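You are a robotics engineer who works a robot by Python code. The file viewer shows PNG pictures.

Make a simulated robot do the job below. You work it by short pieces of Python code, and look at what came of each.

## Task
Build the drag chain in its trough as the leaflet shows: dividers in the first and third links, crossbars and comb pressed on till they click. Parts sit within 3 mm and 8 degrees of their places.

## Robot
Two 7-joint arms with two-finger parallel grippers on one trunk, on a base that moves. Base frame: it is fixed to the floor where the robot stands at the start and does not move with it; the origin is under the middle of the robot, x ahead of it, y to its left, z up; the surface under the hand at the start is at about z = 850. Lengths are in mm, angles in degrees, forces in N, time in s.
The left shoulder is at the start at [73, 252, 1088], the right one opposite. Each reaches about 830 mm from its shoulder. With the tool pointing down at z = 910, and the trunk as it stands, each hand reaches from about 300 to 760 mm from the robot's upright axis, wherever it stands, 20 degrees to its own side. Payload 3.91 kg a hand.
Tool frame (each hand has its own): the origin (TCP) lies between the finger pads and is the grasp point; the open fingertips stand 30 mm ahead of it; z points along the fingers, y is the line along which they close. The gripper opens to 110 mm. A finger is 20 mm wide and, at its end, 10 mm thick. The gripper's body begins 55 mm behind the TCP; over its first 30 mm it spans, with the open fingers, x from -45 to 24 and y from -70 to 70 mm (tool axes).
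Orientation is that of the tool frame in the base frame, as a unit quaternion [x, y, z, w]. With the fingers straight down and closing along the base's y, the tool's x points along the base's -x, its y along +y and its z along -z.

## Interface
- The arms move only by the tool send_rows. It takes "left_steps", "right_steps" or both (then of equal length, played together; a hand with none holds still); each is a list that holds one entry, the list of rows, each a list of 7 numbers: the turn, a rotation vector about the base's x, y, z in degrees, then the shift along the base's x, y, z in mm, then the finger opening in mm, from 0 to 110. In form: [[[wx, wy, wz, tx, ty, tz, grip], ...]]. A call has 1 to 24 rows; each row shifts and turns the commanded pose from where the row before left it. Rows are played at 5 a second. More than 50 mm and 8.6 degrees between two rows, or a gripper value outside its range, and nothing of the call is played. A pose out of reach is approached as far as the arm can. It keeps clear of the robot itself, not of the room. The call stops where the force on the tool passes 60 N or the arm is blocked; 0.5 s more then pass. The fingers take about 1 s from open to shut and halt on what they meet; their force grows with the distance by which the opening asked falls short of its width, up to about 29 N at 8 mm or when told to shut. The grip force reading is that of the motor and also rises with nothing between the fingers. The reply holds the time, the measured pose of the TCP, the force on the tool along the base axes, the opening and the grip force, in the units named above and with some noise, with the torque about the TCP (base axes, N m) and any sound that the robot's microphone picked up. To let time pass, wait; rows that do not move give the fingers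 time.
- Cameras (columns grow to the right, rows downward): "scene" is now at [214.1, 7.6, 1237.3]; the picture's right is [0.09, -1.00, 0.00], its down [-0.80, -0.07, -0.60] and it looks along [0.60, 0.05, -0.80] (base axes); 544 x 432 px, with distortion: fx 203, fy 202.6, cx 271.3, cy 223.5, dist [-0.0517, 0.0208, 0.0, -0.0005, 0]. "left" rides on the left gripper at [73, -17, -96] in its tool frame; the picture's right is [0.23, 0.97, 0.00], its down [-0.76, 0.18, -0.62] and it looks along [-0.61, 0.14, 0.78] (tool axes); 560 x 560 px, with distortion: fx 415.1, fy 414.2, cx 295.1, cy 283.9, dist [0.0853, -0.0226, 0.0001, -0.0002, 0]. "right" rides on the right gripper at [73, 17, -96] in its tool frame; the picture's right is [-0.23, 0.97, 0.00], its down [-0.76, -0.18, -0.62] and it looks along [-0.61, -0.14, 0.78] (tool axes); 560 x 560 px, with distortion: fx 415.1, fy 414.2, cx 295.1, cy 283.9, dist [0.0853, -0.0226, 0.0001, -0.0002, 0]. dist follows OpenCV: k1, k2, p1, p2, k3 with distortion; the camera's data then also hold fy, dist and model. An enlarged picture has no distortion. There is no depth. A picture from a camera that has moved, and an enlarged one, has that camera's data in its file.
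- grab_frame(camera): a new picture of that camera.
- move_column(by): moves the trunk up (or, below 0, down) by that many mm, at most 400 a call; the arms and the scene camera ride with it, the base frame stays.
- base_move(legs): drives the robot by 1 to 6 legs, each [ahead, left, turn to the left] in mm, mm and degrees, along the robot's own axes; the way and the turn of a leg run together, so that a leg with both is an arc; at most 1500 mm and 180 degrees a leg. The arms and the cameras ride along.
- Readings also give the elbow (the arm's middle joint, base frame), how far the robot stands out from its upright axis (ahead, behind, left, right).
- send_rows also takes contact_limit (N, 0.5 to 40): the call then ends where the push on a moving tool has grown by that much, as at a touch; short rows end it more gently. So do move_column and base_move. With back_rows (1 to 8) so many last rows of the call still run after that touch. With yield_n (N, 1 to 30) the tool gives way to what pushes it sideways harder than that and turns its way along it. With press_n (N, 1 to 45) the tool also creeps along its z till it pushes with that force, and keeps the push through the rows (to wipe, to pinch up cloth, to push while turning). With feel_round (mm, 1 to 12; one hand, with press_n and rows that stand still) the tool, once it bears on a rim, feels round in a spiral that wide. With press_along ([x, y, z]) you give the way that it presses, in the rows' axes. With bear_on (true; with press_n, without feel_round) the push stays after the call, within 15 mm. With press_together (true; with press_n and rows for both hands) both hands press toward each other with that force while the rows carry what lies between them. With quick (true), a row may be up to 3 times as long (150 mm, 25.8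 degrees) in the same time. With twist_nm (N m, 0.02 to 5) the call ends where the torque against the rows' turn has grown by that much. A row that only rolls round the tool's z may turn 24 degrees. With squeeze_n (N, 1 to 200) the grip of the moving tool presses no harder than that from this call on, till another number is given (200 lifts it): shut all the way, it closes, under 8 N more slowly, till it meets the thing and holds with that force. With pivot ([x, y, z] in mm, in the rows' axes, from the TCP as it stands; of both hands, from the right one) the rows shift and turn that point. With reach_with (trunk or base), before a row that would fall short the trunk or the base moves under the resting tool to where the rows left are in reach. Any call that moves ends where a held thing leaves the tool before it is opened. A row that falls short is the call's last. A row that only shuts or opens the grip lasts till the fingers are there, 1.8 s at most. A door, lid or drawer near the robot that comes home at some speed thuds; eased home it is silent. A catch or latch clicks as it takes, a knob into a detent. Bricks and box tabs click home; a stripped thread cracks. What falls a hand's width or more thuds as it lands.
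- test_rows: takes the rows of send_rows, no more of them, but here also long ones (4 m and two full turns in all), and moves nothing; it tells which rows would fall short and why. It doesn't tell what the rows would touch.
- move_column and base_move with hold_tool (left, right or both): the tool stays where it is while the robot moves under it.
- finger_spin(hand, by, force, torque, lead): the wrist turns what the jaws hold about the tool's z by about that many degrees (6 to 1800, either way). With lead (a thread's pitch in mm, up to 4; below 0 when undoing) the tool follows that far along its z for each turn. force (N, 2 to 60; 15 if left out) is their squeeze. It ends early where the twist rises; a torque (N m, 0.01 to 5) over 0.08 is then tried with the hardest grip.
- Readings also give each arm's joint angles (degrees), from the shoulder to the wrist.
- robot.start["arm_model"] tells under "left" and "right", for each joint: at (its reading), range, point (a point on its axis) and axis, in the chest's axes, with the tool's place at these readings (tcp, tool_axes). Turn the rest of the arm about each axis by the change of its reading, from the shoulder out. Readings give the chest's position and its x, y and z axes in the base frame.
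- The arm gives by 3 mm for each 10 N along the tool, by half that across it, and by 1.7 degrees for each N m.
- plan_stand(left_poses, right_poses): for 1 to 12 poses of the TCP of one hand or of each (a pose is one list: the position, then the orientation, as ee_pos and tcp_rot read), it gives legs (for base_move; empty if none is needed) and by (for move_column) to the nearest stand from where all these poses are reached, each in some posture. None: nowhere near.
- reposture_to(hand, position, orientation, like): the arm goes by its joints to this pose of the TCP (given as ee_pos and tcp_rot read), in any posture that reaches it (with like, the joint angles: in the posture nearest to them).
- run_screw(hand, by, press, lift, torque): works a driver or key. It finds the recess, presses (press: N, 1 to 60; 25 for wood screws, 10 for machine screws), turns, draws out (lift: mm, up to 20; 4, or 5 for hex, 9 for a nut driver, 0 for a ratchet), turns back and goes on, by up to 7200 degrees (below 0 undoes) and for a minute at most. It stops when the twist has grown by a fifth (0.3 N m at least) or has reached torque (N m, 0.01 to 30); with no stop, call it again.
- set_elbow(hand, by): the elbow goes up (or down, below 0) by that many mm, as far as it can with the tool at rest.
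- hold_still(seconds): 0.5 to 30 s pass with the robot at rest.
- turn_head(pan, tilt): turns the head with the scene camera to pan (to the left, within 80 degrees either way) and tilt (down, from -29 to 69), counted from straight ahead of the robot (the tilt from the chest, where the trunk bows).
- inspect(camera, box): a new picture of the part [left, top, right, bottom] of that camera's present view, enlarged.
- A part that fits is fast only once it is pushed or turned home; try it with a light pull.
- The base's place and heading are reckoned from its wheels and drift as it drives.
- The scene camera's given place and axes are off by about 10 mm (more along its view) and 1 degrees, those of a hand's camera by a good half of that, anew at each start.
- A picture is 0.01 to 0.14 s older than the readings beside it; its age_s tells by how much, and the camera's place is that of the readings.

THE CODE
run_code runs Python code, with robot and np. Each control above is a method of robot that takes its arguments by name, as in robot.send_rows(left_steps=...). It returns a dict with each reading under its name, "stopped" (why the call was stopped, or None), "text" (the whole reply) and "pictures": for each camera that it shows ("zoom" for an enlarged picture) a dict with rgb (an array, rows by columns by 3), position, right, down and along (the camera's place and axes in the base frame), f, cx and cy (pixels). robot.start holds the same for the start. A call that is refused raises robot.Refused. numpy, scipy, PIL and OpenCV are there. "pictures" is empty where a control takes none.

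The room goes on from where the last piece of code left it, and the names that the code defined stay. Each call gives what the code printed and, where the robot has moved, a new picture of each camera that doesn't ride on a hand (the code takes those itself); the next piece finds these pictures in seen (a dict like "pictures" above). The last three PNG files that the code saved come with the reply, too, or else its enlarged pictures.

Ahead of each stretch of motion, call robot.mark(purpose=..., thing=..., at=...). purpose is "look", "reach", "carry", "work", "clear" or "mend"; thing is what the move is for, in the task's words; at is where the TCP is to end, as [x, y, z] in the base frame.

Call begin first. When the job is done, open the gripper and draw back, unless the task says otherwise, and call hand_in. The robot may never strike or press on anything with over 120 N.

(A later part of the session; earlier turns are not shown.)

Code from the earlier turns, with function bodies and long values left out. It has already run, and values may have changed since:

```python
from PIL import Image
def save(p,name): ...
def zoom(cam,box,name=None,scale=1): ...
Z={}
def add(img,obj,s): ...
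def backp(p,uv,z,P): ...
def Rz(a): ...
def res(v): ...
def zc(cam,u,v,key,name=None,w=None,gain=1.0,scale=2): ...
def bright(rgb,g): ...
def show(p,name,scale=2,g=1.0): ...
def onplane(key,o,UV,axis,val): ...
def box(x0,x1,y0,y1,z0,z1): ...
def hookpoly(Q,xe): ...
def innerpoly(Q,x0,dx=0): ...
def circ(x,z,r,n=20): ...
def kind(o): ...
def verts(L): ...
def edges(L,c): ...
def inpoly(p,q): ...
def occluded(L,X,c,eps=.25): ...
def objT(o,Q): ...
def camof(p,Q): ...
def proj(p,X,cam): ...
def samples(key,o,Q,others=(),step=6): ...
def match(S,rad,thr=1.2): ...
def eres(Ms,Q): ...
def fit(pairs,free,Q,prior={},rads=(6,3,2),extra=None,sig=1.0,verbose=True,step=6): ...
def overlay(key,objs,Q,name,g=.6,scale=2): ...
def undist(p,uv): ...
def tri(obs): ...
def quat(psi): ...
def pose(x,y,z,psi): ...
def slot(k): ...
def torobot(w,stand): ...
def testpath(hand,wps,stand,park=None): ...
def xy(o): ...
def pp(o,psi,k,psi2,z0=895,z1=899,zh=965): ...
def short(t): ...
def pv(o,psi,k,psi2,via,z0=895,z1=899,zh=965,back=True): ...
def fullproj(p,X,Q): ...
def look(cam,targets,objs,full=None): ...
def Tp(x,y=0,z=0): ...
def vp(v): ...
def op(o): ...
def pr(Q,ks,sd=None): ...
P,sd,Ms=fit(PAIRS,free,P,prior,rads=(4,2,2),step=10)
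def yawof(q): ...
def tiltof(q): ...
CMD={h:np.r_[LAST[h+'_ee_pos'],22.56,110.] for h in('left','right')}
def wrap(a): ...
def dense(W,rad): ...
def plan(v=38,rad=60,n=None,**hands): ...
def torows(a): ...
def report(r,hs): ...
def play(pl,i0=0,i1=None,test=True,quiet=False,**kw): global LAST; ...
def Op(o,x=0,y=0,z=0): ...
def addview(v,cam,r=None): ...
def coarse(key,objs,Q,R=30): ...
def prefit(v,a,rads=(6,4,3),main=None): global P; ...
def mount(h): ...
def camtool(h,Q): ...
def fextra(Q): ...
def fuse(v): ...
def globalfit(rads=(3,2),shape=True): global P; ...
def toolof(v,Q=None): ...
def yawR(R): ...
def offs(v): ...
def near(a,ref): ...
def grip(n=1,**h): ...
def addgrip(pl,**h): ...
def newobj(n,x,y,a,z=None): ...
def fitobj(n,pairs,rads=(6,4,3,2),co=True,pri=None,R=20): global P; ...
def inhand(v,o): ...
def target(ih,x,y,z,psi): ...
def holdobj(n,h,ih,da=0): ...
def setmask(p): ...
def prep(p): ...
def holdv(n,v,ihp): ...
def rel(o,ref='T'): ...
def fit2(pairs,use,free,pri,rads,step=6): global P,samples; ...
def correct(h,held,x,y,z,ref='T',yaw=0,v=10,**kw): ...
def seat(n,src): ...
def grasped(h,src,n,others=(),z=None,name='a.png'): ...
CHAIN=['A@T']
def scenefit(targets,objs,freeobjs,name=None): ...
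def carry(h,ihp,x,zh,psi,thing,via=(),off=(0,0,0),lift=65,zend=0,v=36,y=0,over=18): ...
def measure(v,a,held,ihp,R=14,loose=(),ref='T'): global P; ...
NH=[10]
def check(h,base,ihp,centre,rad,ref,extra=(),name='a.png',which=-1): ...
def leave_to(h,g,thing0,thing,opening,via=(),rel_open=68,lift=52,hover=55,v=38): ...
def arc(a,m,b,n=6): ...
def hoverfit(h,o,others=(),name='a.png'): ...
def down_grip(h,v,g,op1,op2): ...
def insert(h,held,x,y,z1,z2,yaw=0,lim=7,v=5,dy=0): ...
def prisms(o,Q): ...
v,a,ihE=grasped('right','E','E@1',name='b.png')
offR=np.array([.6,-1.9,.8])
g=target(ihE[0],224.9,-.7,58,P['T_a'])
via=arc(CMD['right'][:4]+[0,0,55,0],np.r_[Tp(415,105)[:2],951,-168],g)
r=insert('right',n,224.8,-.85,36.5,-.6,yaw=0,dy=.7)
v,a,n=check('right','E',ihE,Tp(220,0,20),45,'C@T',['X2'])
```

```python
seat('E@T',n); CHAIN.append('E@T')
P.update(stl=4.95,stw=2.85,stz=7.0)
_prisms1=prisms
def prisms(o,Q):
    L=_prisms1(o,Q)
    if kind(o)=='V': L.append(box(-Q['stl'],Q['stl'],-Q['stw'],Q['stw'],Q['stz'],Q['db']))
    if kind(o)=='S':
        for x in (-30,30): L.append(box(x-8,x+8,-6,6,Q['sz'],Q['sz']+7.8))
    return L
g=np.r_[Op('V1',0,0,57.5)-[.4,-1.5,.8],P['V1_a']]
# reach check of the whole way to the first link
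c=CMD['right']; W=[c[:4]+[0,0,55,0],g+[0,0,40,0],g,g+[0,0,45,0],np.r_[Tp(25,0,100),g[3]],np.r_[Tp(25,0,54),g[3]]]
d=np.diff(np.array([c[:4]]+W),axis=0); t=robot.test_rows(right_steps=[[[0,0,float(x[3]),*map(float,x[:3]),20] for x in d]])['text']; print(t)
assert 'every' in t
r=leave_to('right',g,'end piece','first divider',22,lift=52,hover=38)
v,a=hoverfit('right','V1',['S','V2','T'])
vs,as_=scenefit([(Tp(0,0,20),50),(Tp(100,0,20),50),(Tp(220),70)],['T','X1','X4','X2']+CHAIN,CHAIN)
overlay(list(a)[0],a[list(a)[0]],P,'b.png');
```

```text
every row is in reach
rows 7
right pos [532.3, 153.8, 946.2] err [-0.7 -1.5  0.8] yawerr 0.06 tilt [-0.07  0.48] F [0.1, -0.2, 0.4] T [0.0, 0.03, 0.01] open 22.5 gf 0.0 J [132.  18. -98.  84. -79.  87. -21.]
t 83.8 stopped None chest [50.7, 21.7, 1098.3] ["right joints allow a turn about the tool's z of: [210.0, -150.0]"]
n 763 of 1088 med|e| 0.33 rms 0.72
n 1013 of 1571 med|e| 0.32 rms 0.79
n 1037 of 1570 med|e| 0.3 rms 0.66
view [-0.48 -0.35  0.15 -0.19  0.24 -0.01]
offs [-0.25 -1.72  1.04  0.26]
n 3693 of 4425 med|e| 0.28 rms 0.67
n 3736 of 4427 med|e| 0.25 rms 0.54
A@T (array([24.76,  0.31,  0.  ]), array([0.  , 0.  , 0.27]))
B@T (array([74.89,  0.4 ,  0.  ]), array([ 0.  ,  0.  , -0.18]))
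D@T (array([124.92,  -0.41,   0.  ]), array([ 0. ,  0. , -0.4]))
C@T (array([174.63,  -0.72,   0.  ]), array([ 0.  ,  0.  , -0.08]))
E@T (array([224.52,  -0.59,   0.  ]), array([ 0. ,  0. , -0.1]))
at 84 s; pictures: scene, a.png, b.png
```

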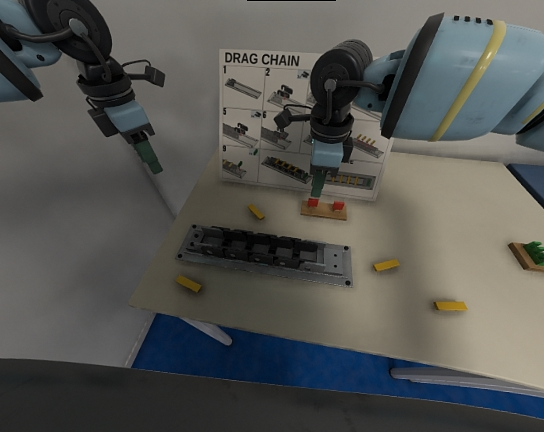

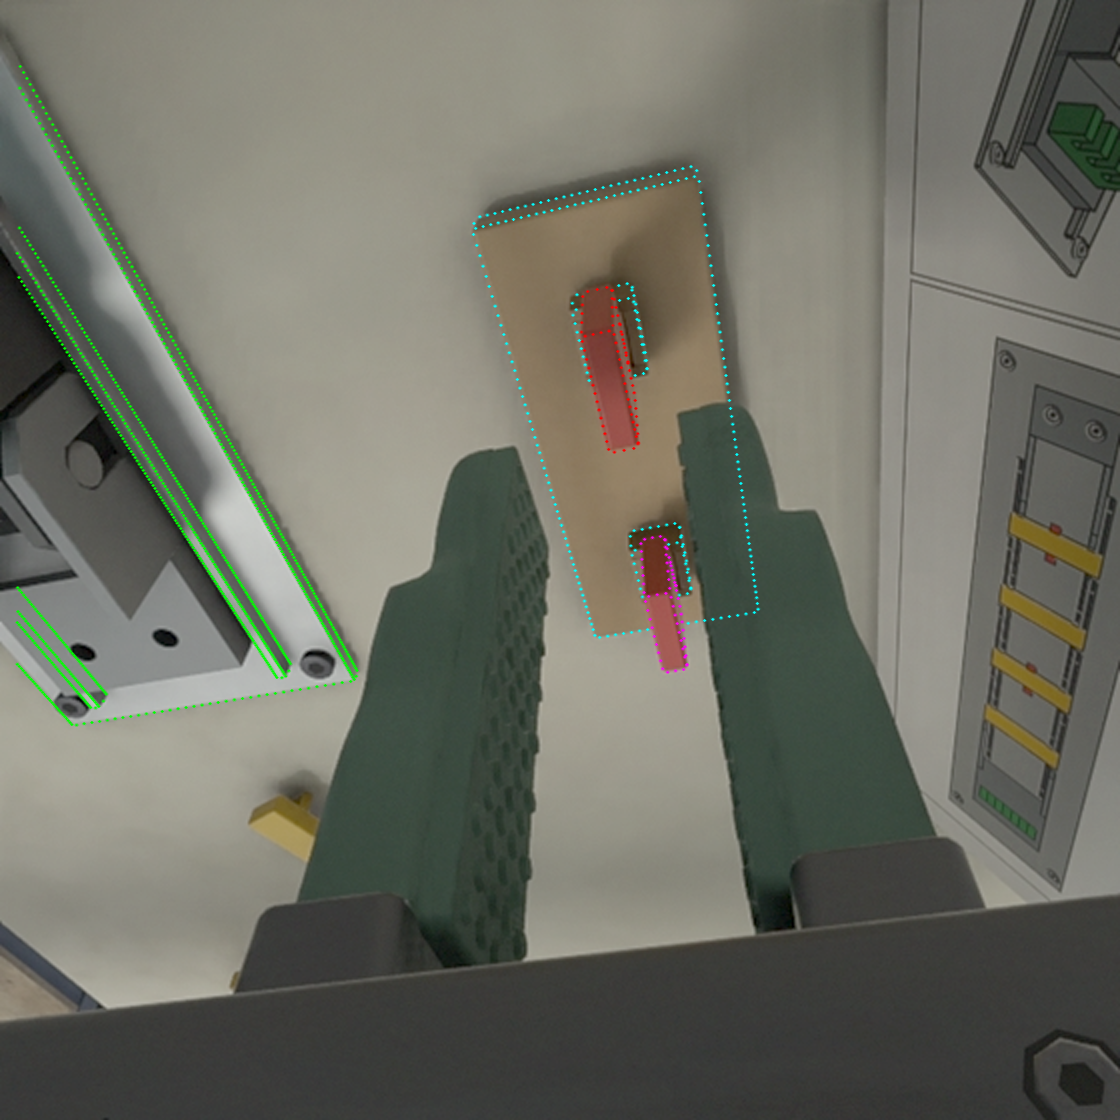

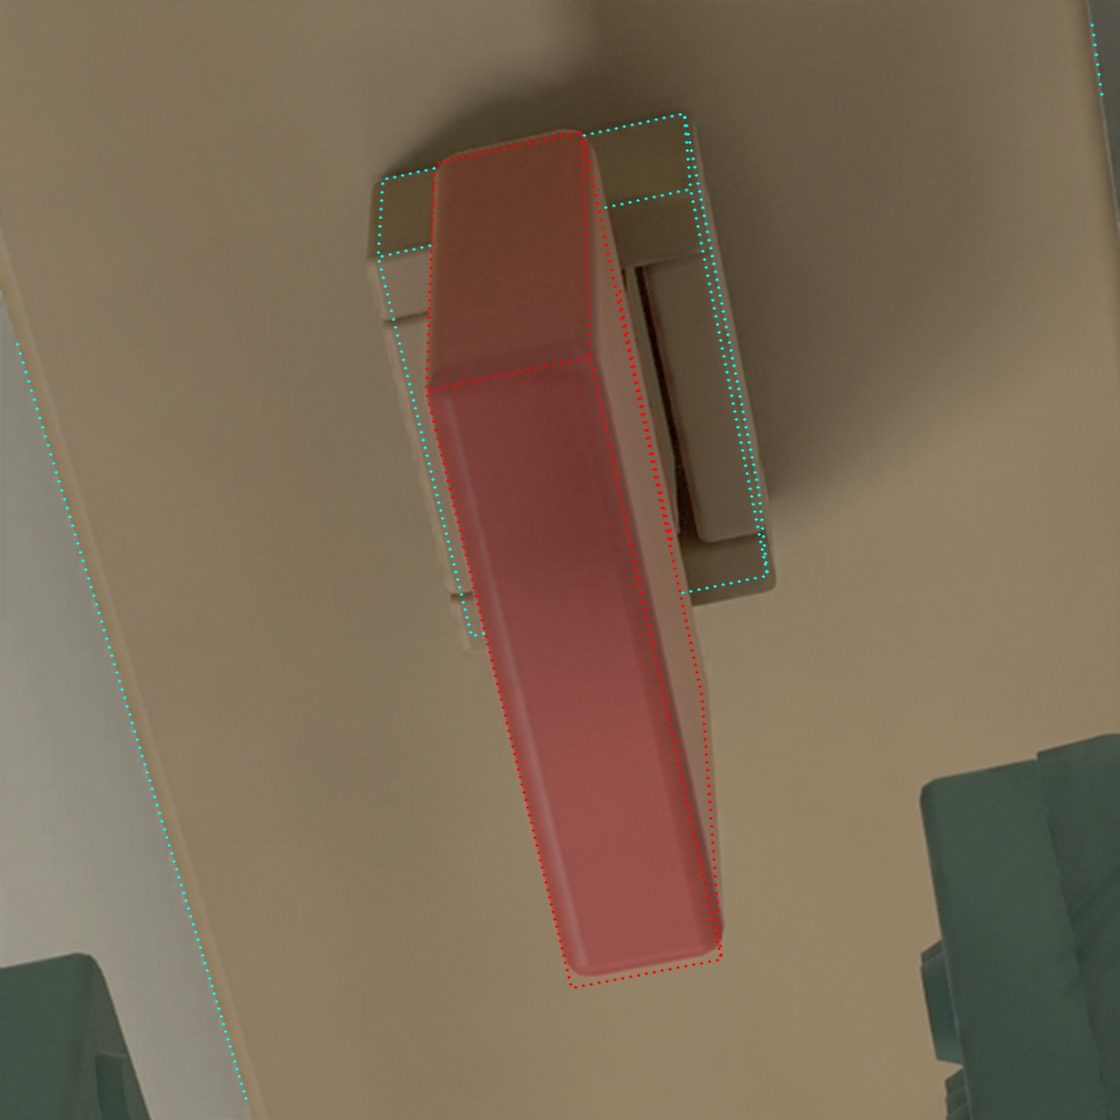

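```python
r=down_grip('right',v,np.r_[Op('V1',0,-.2,57.3),P['V1_a']],22,0.8)
v,a,ihV=grasped('right','V1','V1@1',['S','V2'])
overlay(list(a)[0],a[list(a)[0]],P,'b.png');
vs,as_=look('scene',['V1@1'],['S','V1@1','V2']); overlay(list(as_)[0],['V1@1','S','V2'],P,'c.png');
```

```text
right pos [532.9, 152.9, 907.2] err [-0.6 -2.6  0.2] yawerr -0.0 tilt [ 0.25 -0.04] F [0.1, -0.7, 0.5] T [0.0, 0.03, 0.0] open 4.8 gf 29.2 J [128.  18. -99.  85. -82.  84. -19.]
t 85.6 stopped None chest [50.8, 21.7, 1098.3] ["right joints allow a turn about the tool's z of: [210.0, -150.0]"]
n 25 of 69 med|e| 0.45 rms 0.69
V1@1_x=532.86(0.58) V1@1_y=154.14(0.77) V1@1_a=-73.91(0.80) V1@1_z=850.85(1.26) V1@1_rx=-0.31(0.97) V1@1_ry=0.48(0.94)
n 121 of 386 med|e| 0.44 rms 0.74
V1@1_x=533.24(0.05) V1@1_y=153.62(0.13) V1@1_a=-73.32(0.11) V1@1_z=850.30(0.21) V1@1_rx=0.06(0.07) V1@1_ry=0.19(0.30)
offs [-0.32 -2.29  0.28 -0.04] inhand (array([ -0.21,   0.06, -56.96]), array([-0.07, -0.02, -0.53]))
at 86 s; pictures: scene, a.png, b.png, c.png
```

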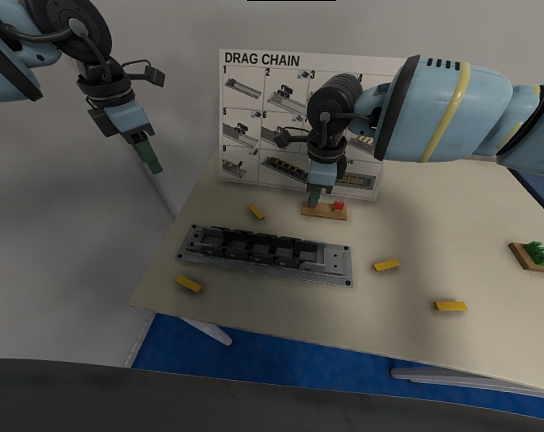

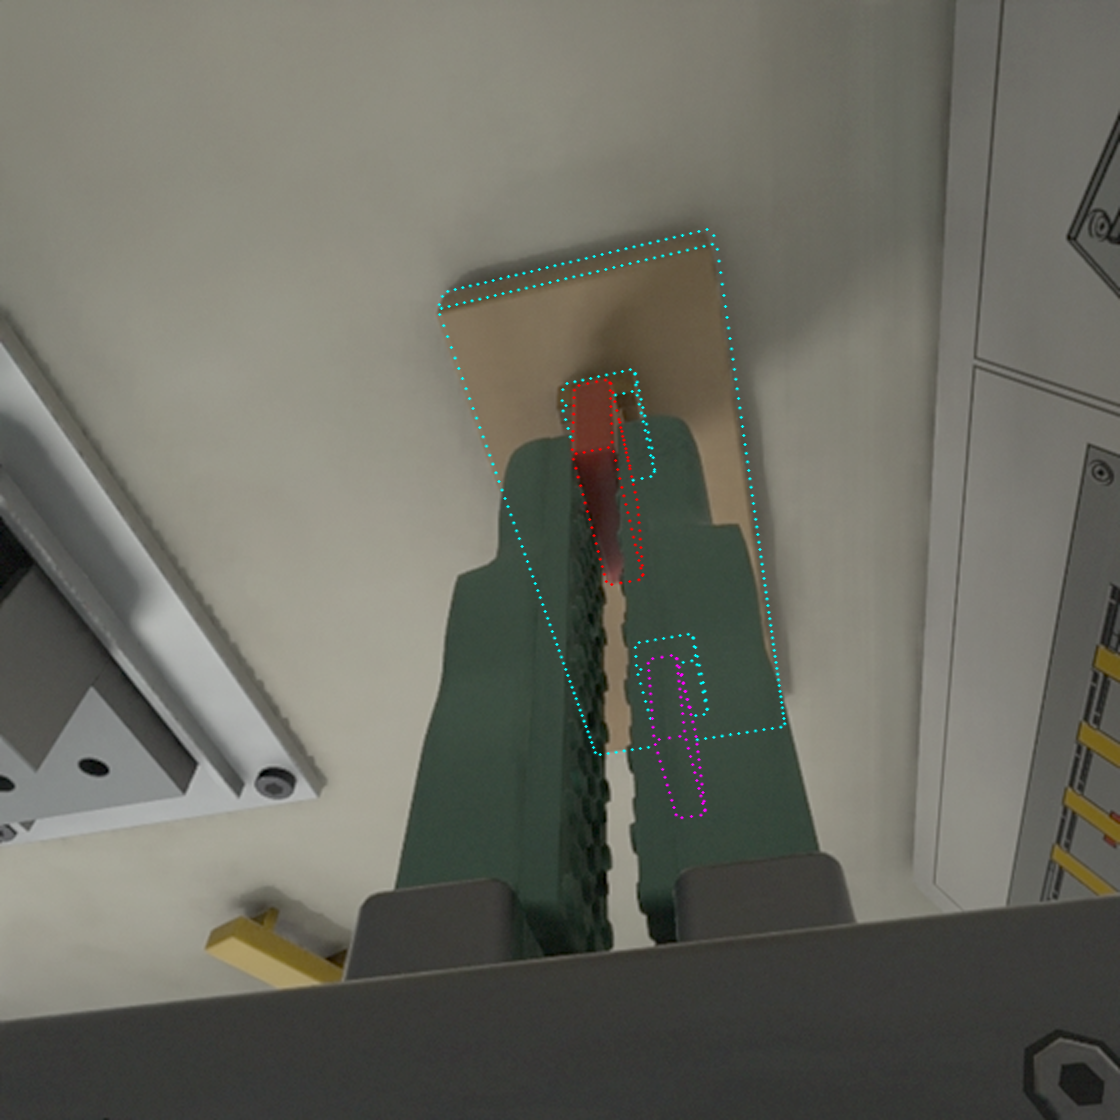

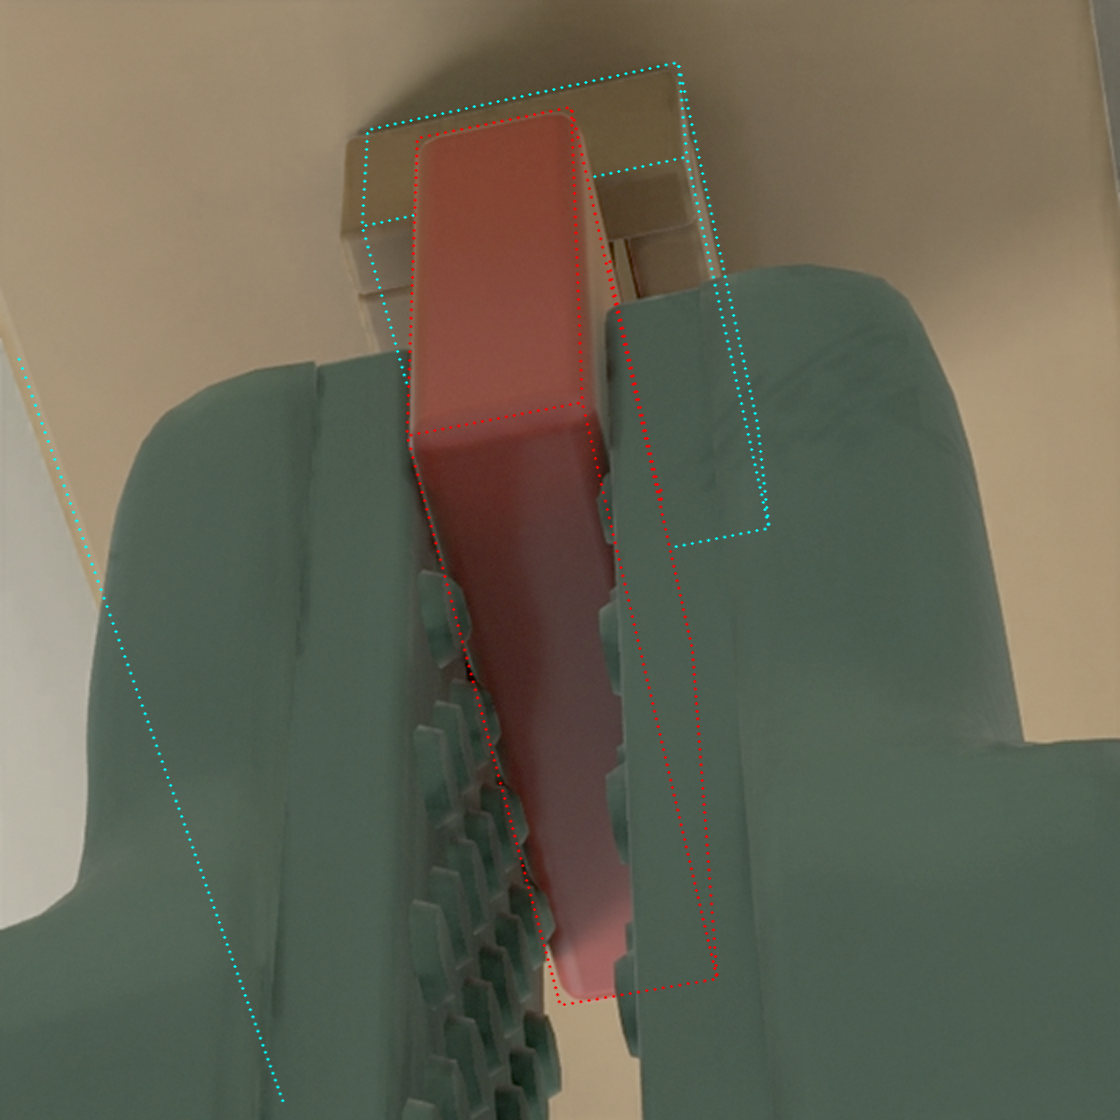

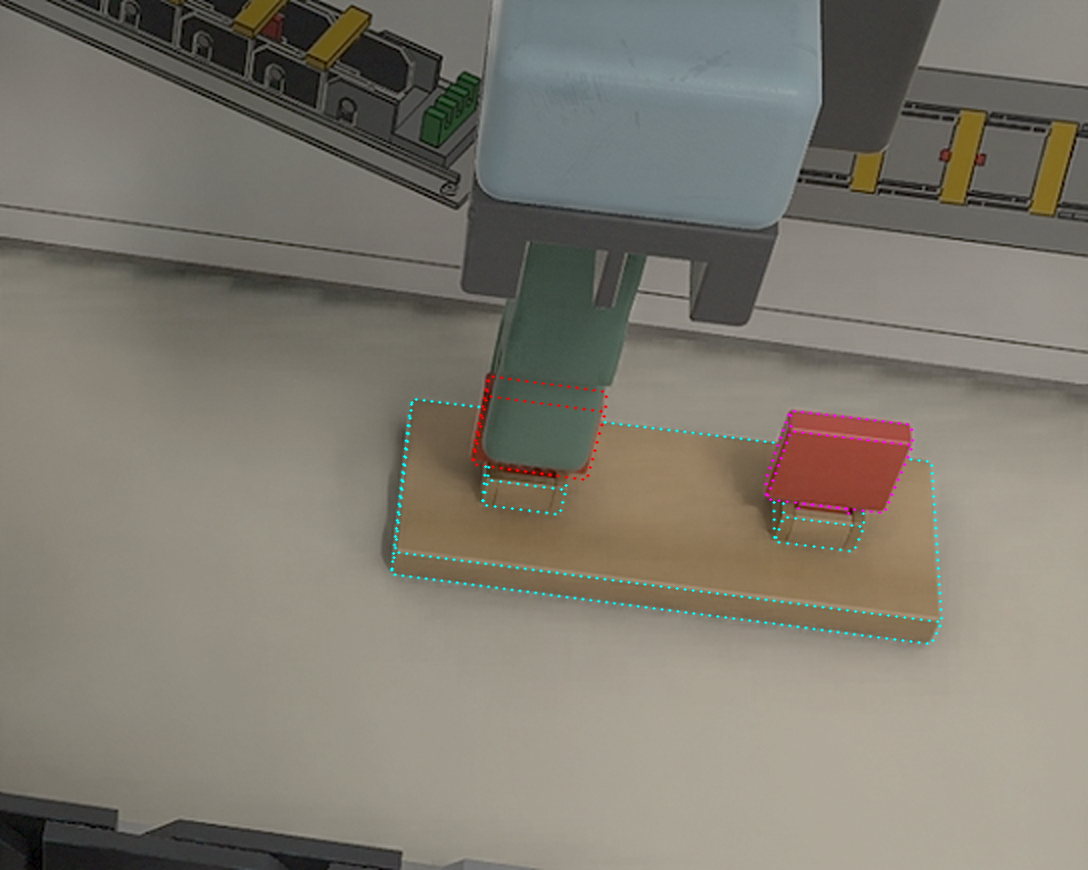

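```python
offR=np.array([.4,-1.3,0])
t0=rel('A@T')[0]
r=carry('right',ihV,t0[0],10.5,P['T_a']+.4,'first divider',off=offR,y=t0[1],lift=55,zend=-3,over=42,v=30)
v,a,n=check('right','V1',ihV,Tp(25,0,22),24,'A@T',['X1','X4'],which=0)
vs,as_=scenefit([(Tp(25,0,20),40)],['T','X1',n]+CHAIN,[],'b.png')
```

```text
rows 13
right pos [348.3, 277.3, 922.0] err [ 0.9 -2.6  0.2] yawerr -0.26 tilt [-0.14  0.39] F [-0.5, -0.1, 0.4] T [0.01, -0.01, 0.0] open 4.8 gf 28.6 J [132.  -7. -98.  84. -77.  82.   4.]
t 88.6 stopped None chest [51.9, 21.3, 1097.0] ["right joints allow a turn about the tool's z of: [150.0, -170.0]"]
n 751 of 1620 med|e| 0.29 rms 0.81
n 1628 of 2869 med|e| 0.43 rms 0.99
n 1578 of 2871 med|e| 0.36 rms 0.67
view [-0.3  -0.14 -0.76 -0.06  0.21  0.04]
A@T (array([24.81,  0.29,  0.  ]), array([0.  , 0.  , 0.27]))
n 117 of 297 med|e| 0.64 rms 0.9
in hand (array([ -1.69,   0.31, -54.83]), array([-0.44,  1.13, -0.31])) 
rel T (array([24.04, -0.34, 13.97]), array([-0.64,  0.94, -0.03])) rel A@T (array([-0.77, -0.62, 13.97]), array([-0.63,  0.95, -0.3 ]))
offs [-0.1  -2.07  1.35 -0.12]
n 1242 of 1630 med|e| 0.35 rms 0.79
n 1235 of 1630 med|e| 0.31 rms 0.62
at 89 s; pictures: scene, a.png, b.png
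```

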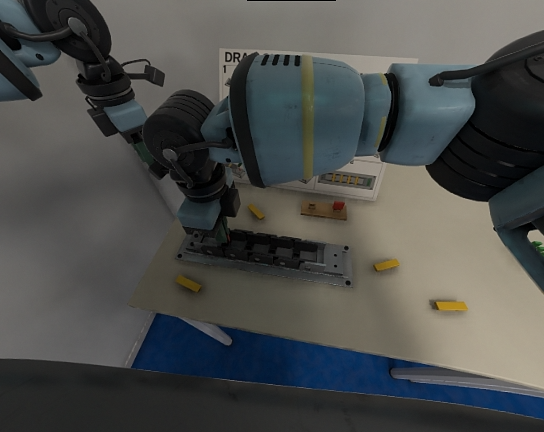

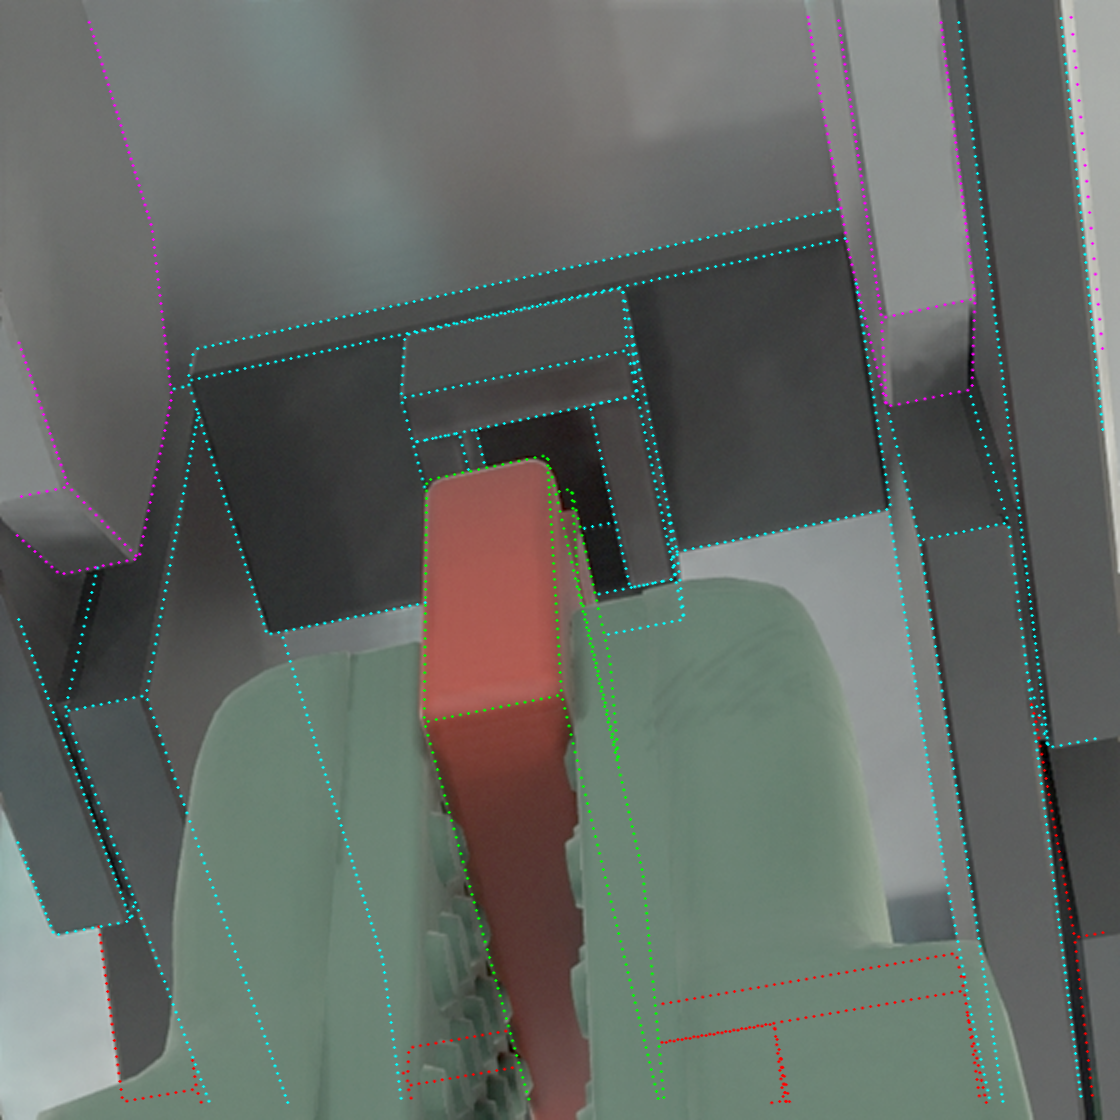

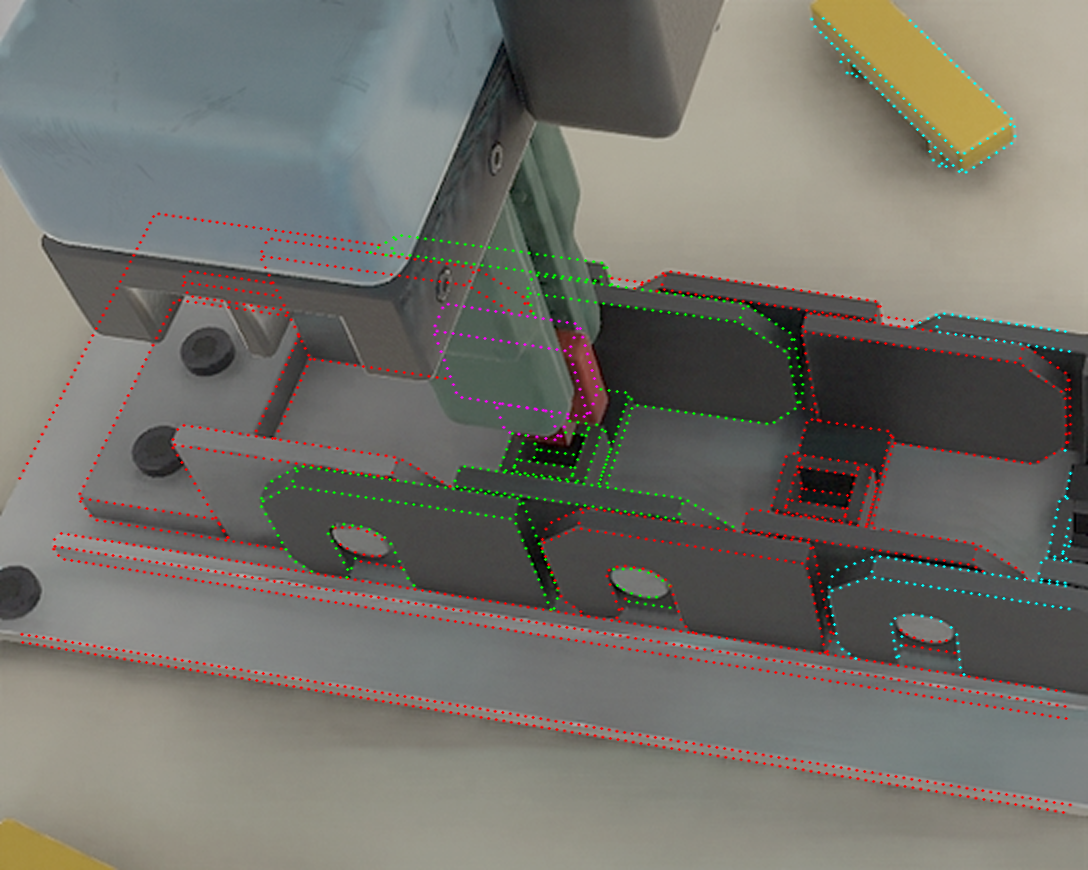

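```python
def joint(n,v,a,as_,ihp,sp=.3,sa=.3,name='a.png',name2='b.png'):
    holdv(n,v,ihp); print('by grasp',rel(n))
    pa={**a,**as_}; fit2(pa,[n],op(n),{k:(P[k],sp if k[-2:] in('_x','_y','_z') else sa) for k in op(n)},(3,2),step=4)
    print('joint',rel(n),'inhand',inhand(v,n)); k=list(a)[0]; overlay(k,a[k],P,name); k=list(as_)[0]
    im=overlay(k,as_[k],P,None,scale=5); u,_=proj(Z[k],Op(n,0,0,10)[None],camof(Z[k],P)); x,y=(u[0]*5).astype(int)
    Image.fromarray(im[max(0,y-450):y+450,max(0,x-500):x+500]).save(name2)
joint(n,v,a,as_,ihV); print(rel('A@T'))
```

```text
by grasp (array([25.53, -0.58, 11.85]), array([-0.26, -0.21, -0.25]))
n 179 of 548 med|e| 0.6 rms 0.89
joint (array([25.53, -0.49, 11.73]), array([-0.31, -0.11,  0.2 ])) inhand (array([ -0.21,   0.15, -57.08]), array([-0.12,  0.08, -0.09]))
(array([24.81,  0.29,  0.  ]), array([0.  , 0.  , 0.27]))
at 89 s; pictures: a.png, b.png
```

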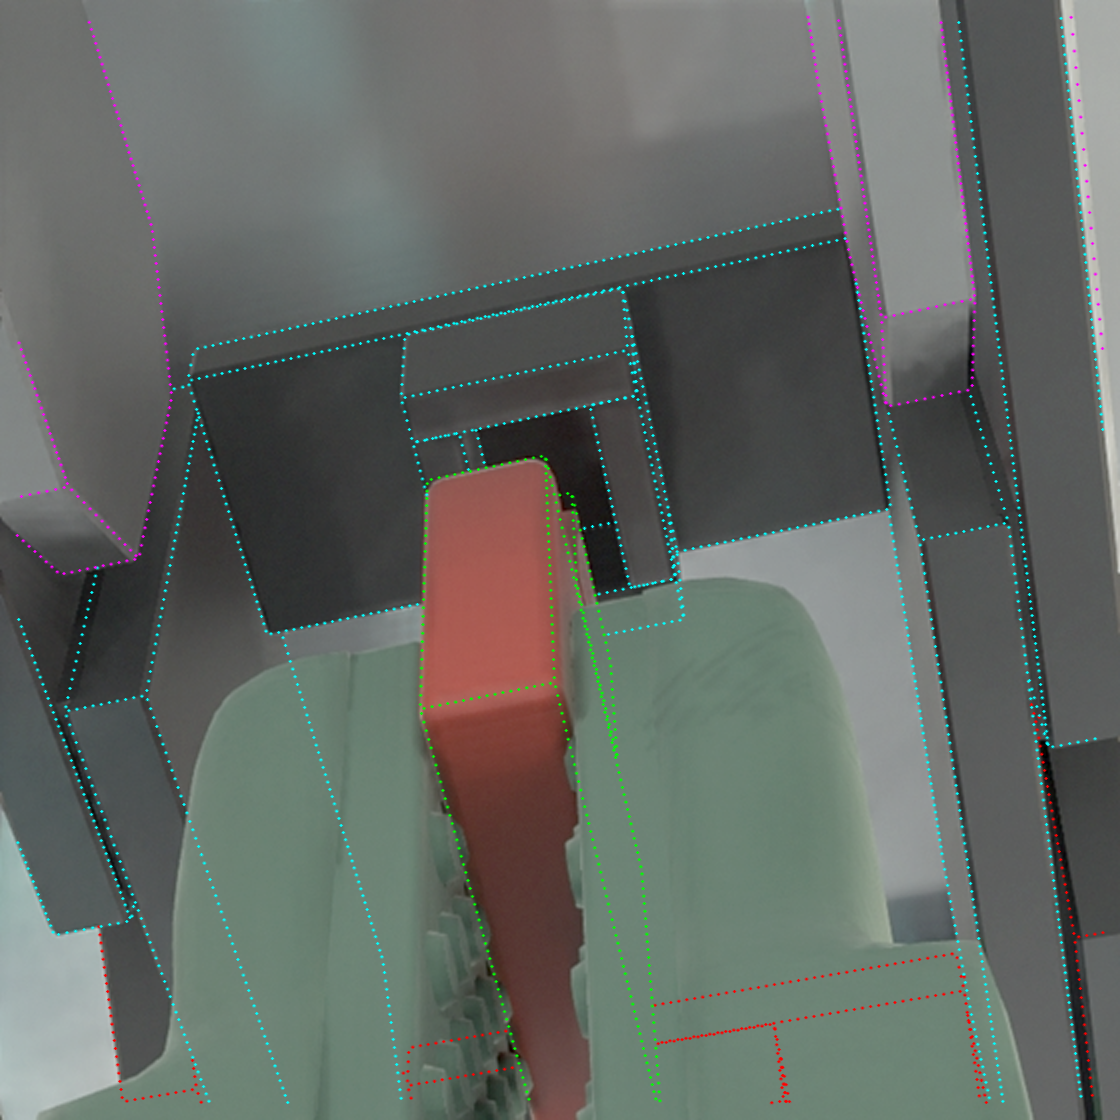

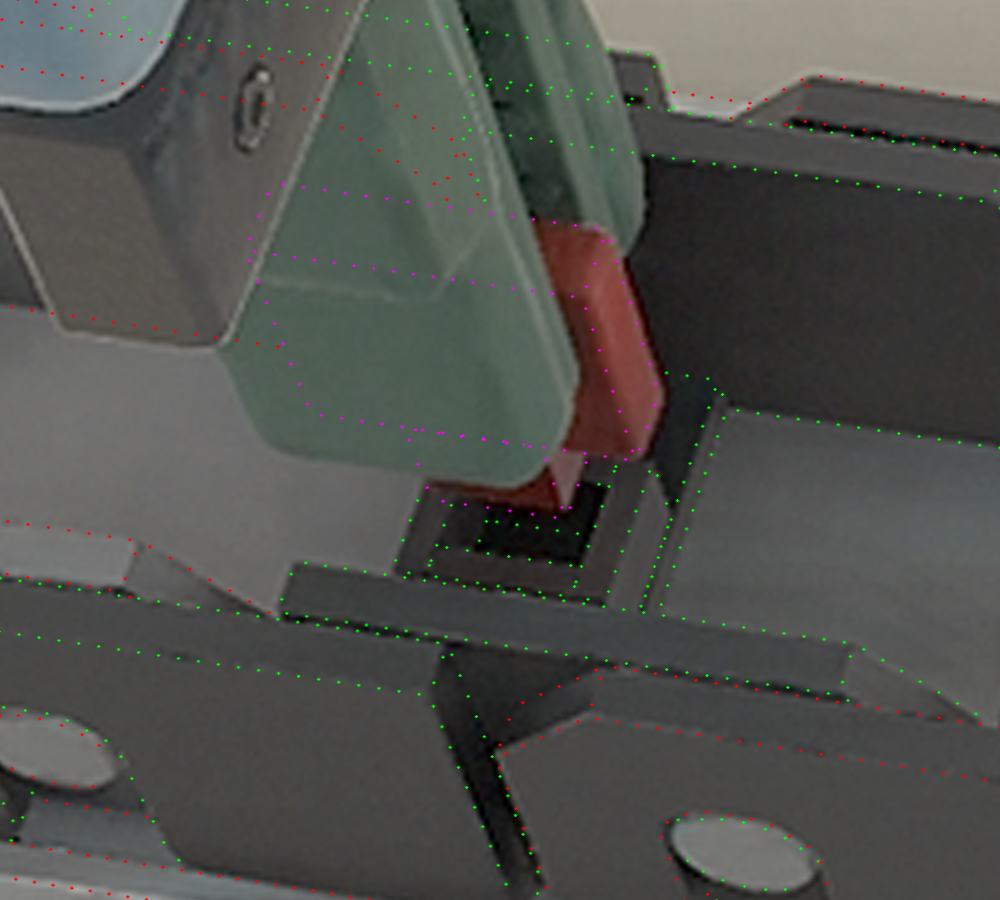

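```python
r=insert('right',n,24.81,.27,7.8,-4.6,yaw=.1,lim=6,v=3.5)
def vcheck(ihp,ref,base='V1',extra=['X1'],zc_=22,rad=24):
    NH[0]+=1; n='%s@%d'%(base,NH[0]); holdobj(n,'right',ihp[0],ihp[1][2]); x=rel(n)[0][0]
    v,a=look('right',[(Tp(x,0,zc_),rad),'all'],CHAIN[::-1]+['T',n]+list(extra),None)
    measure(v,a,n,ihp,loose=[ref],ref=ref); holdv(n,v,ihp)
    vs,as_=look('scene',[(Tp(x,0,20),40)],['T','X1',n]+CHAIN); fit2(as_,['T','X1']+CHAIN,vp(vs),{k:(0,.7 if '_t' in k else .15) for k in vp(vs)},(5,3,2))
    joint(n,v,a,as_,ihp); print(ref,rel(ref)); return v,a,n
v,a,n=vcheck(ihV,'A@T')
```

```text
corr [ 0.51  0.92 -3.93] -0.1
right pos [347.3, 279.4, 908.5] err [-0.6 -1.4  3. ] yawerr -0.17 tilt [-0.14  0.39] F [-0.1, 1.3, 3.0] T [0.07, -0.05, 0.0] open 4.8 gf 29.3 J [130.  -7. -99.  83. -79.  81.   4.]
t 90.1 stopped None chest [51.8, 21.2, 1097.1] ["right joints allow a turn about the tool's z of: [160.0, -170.0]"]
n 661 of 1461 med|e| 0.29 rms 0.79
n 1334 of 2634 med|e| 0.36 rms 0.92
n 1294 of 2617 med|e| 0.33 rms 0.65
view [-0.18 -1.39  0.29 -0.14  0.24  0.03]
A@T (array([24.73,  0.34,  0.  ]), array([0.  , 0.  , 0.33]))
n 101 of 273 med|e| 0.57 rms 0.86
in hand (array([ -1.5 ,   0.15, -55.38]), array([-0.53,  1.29, -0.37])) 
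rel T (array([22.79,  0.41, -2.06]), array([-0.71,  1.13, -0.09])) rel A@T (array([-1.94,  0.08, -2.06]), array([-0.71,  1.13, -0.41]))
offs [-0.18 -1.36  2.19 -0.02]
n 1144 of 1523 med|e| 0.31 rms 0.62
by grasp (array([24.08,  0.32, -3.64]), array([-0.24, -0.18, -0.24]))
n 148 of 485 med|e| 0.45 rms 0.86
joint (array([24.13,  0.34, -3.85]), array([-0.35, -0.12,  0.22])) inhand (array([ -0.16,   0.08, -57.17]), array([-0.18,  0.04, -0.07]))
A@T (array([24.73,  0.34,  0.  ]), array([0.  , 0.  , 0.33]))
at 90 s; pictures: scene, a.png, b.png
```

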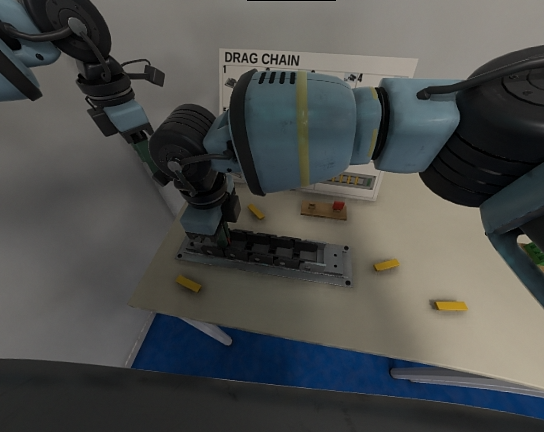

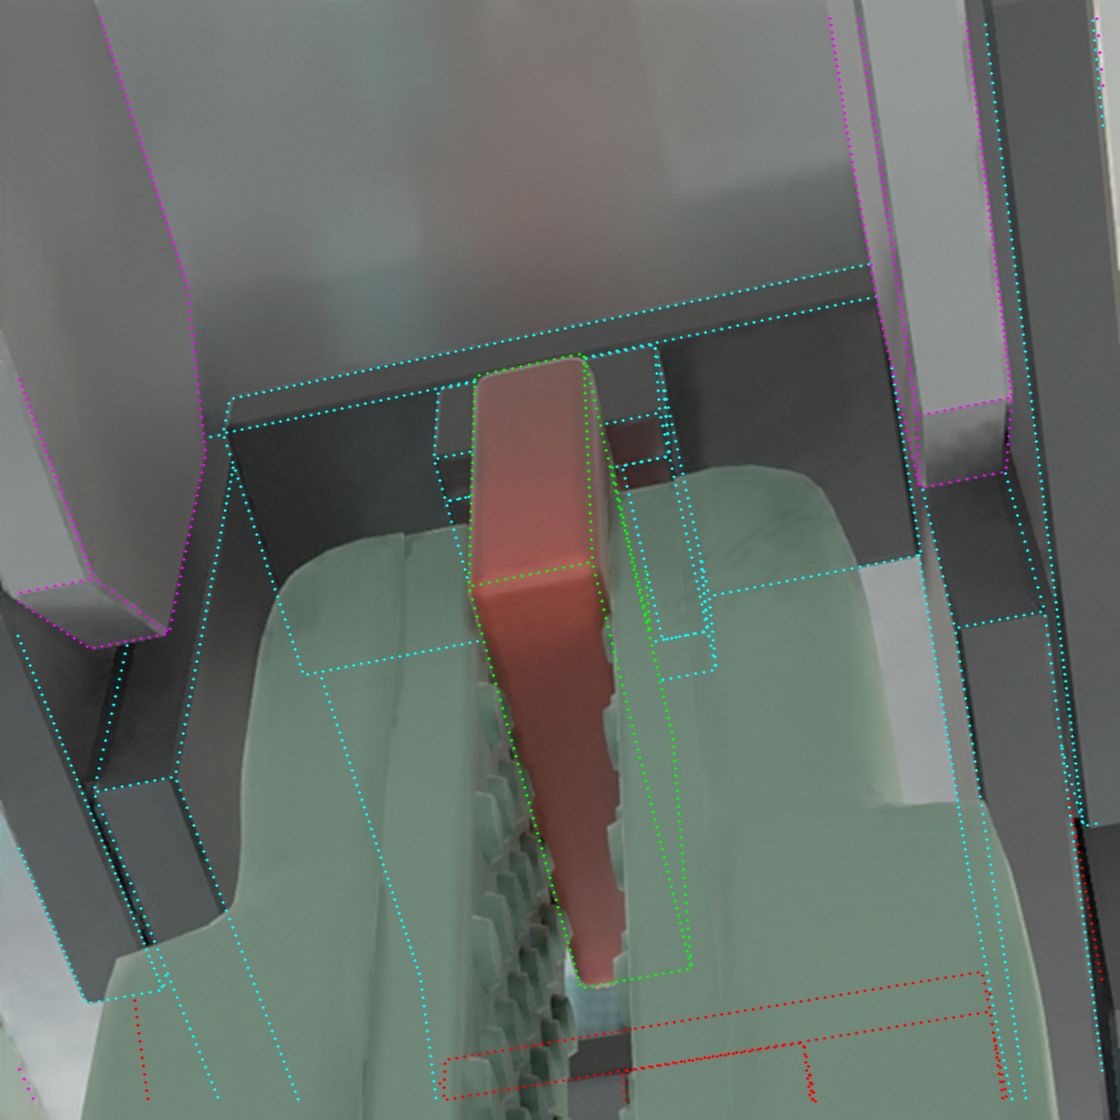

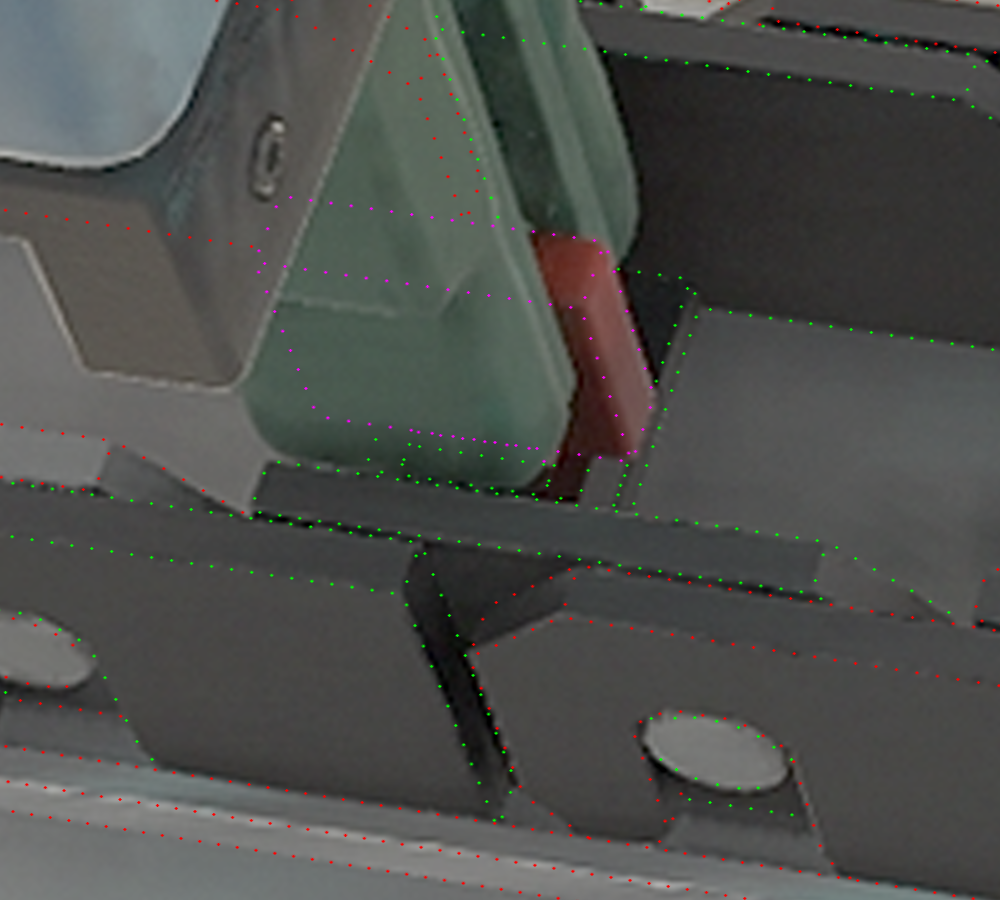

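```python
def seatz(nn,src):
    newobj(nn,P[src+'_x'],P[src+'_y'],P[src+'_a'],P[src+'_z'])
seatz('V1@s',n); PLACED=['V1@s']
g=np.r_[Op('V2',0,0,57.5)-[-.2,-2,.8],P['T_a']]
r=leave_to('right',g,'first divider','second divider',22,lift=36,hover=38,rel_open=12,v=34)
v,a=hoverfit('right','V2',['S','T','E@T','X2'])
vs,as_=scenefit([(Tp(20,0,20),45),(Tp(120,0,20),45),(Tp(220),70)],['T','X1','X4','X2']+CHAIN+PLACED,CHAIN+PLACED,'b.png')
```

```text
rows 11
right pos [551.5, 96.3, 947.5] err [-0.2 -2.5  2.1] yawerr 0.14 tilt [0.14 0.19] F [-0.4, -1.2, 0.7] T [-0.01, -0.04, 0.02] open 22.0 gf 0.0 J [132.  28. -98.  90. -80.  87. -23.]
t 93.5 stopped None chest [52.0, 21.9, 1098.5] ["right joints allow a turn about the tool's z of: [200.0, -150.0]"]
n 420 of 554 med|e| 0.32 rms 0.68
n 765 of 1130 med|e| 0.33 rms 0.8
n 804 of 1128 med|e| 0.3 rms 0.7
view [-0.04 -0.73  1.16  0.02  0.1   0.05]
offs [-0.22 -2.32  0.89  0.12]
n 3818 of 4527 med|e| 0.27 rms 0.69
n 3882 of 4536 med|e| 0.22 rms 0.52
A@T (array([24.69,  0.33,  0.  ]), array([0.  , 0.  , 0.21]))
B@T (array([74.87,  0.4 ,  0.  ]), array([ 0.  ,  0.  , -0.23]))
D@T (array([124.99,  -0.35,   0.  ]), array([ 0.  ,  0.  , -0.42]))
C@T (array([174.71,  -0.68,   0.  ]), array([ 0.  ,  0.  , -0.09]))
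E@T (array([224.55,  -0.54,   0.  ]), array([ 0. ,  0. , -0.1]))
V1@s (array([24.41,  0.42, -3.89]), array([-0.  ,  0.08,  0.27]))
at 93 s; pictures: scene, a.png, b.png
```

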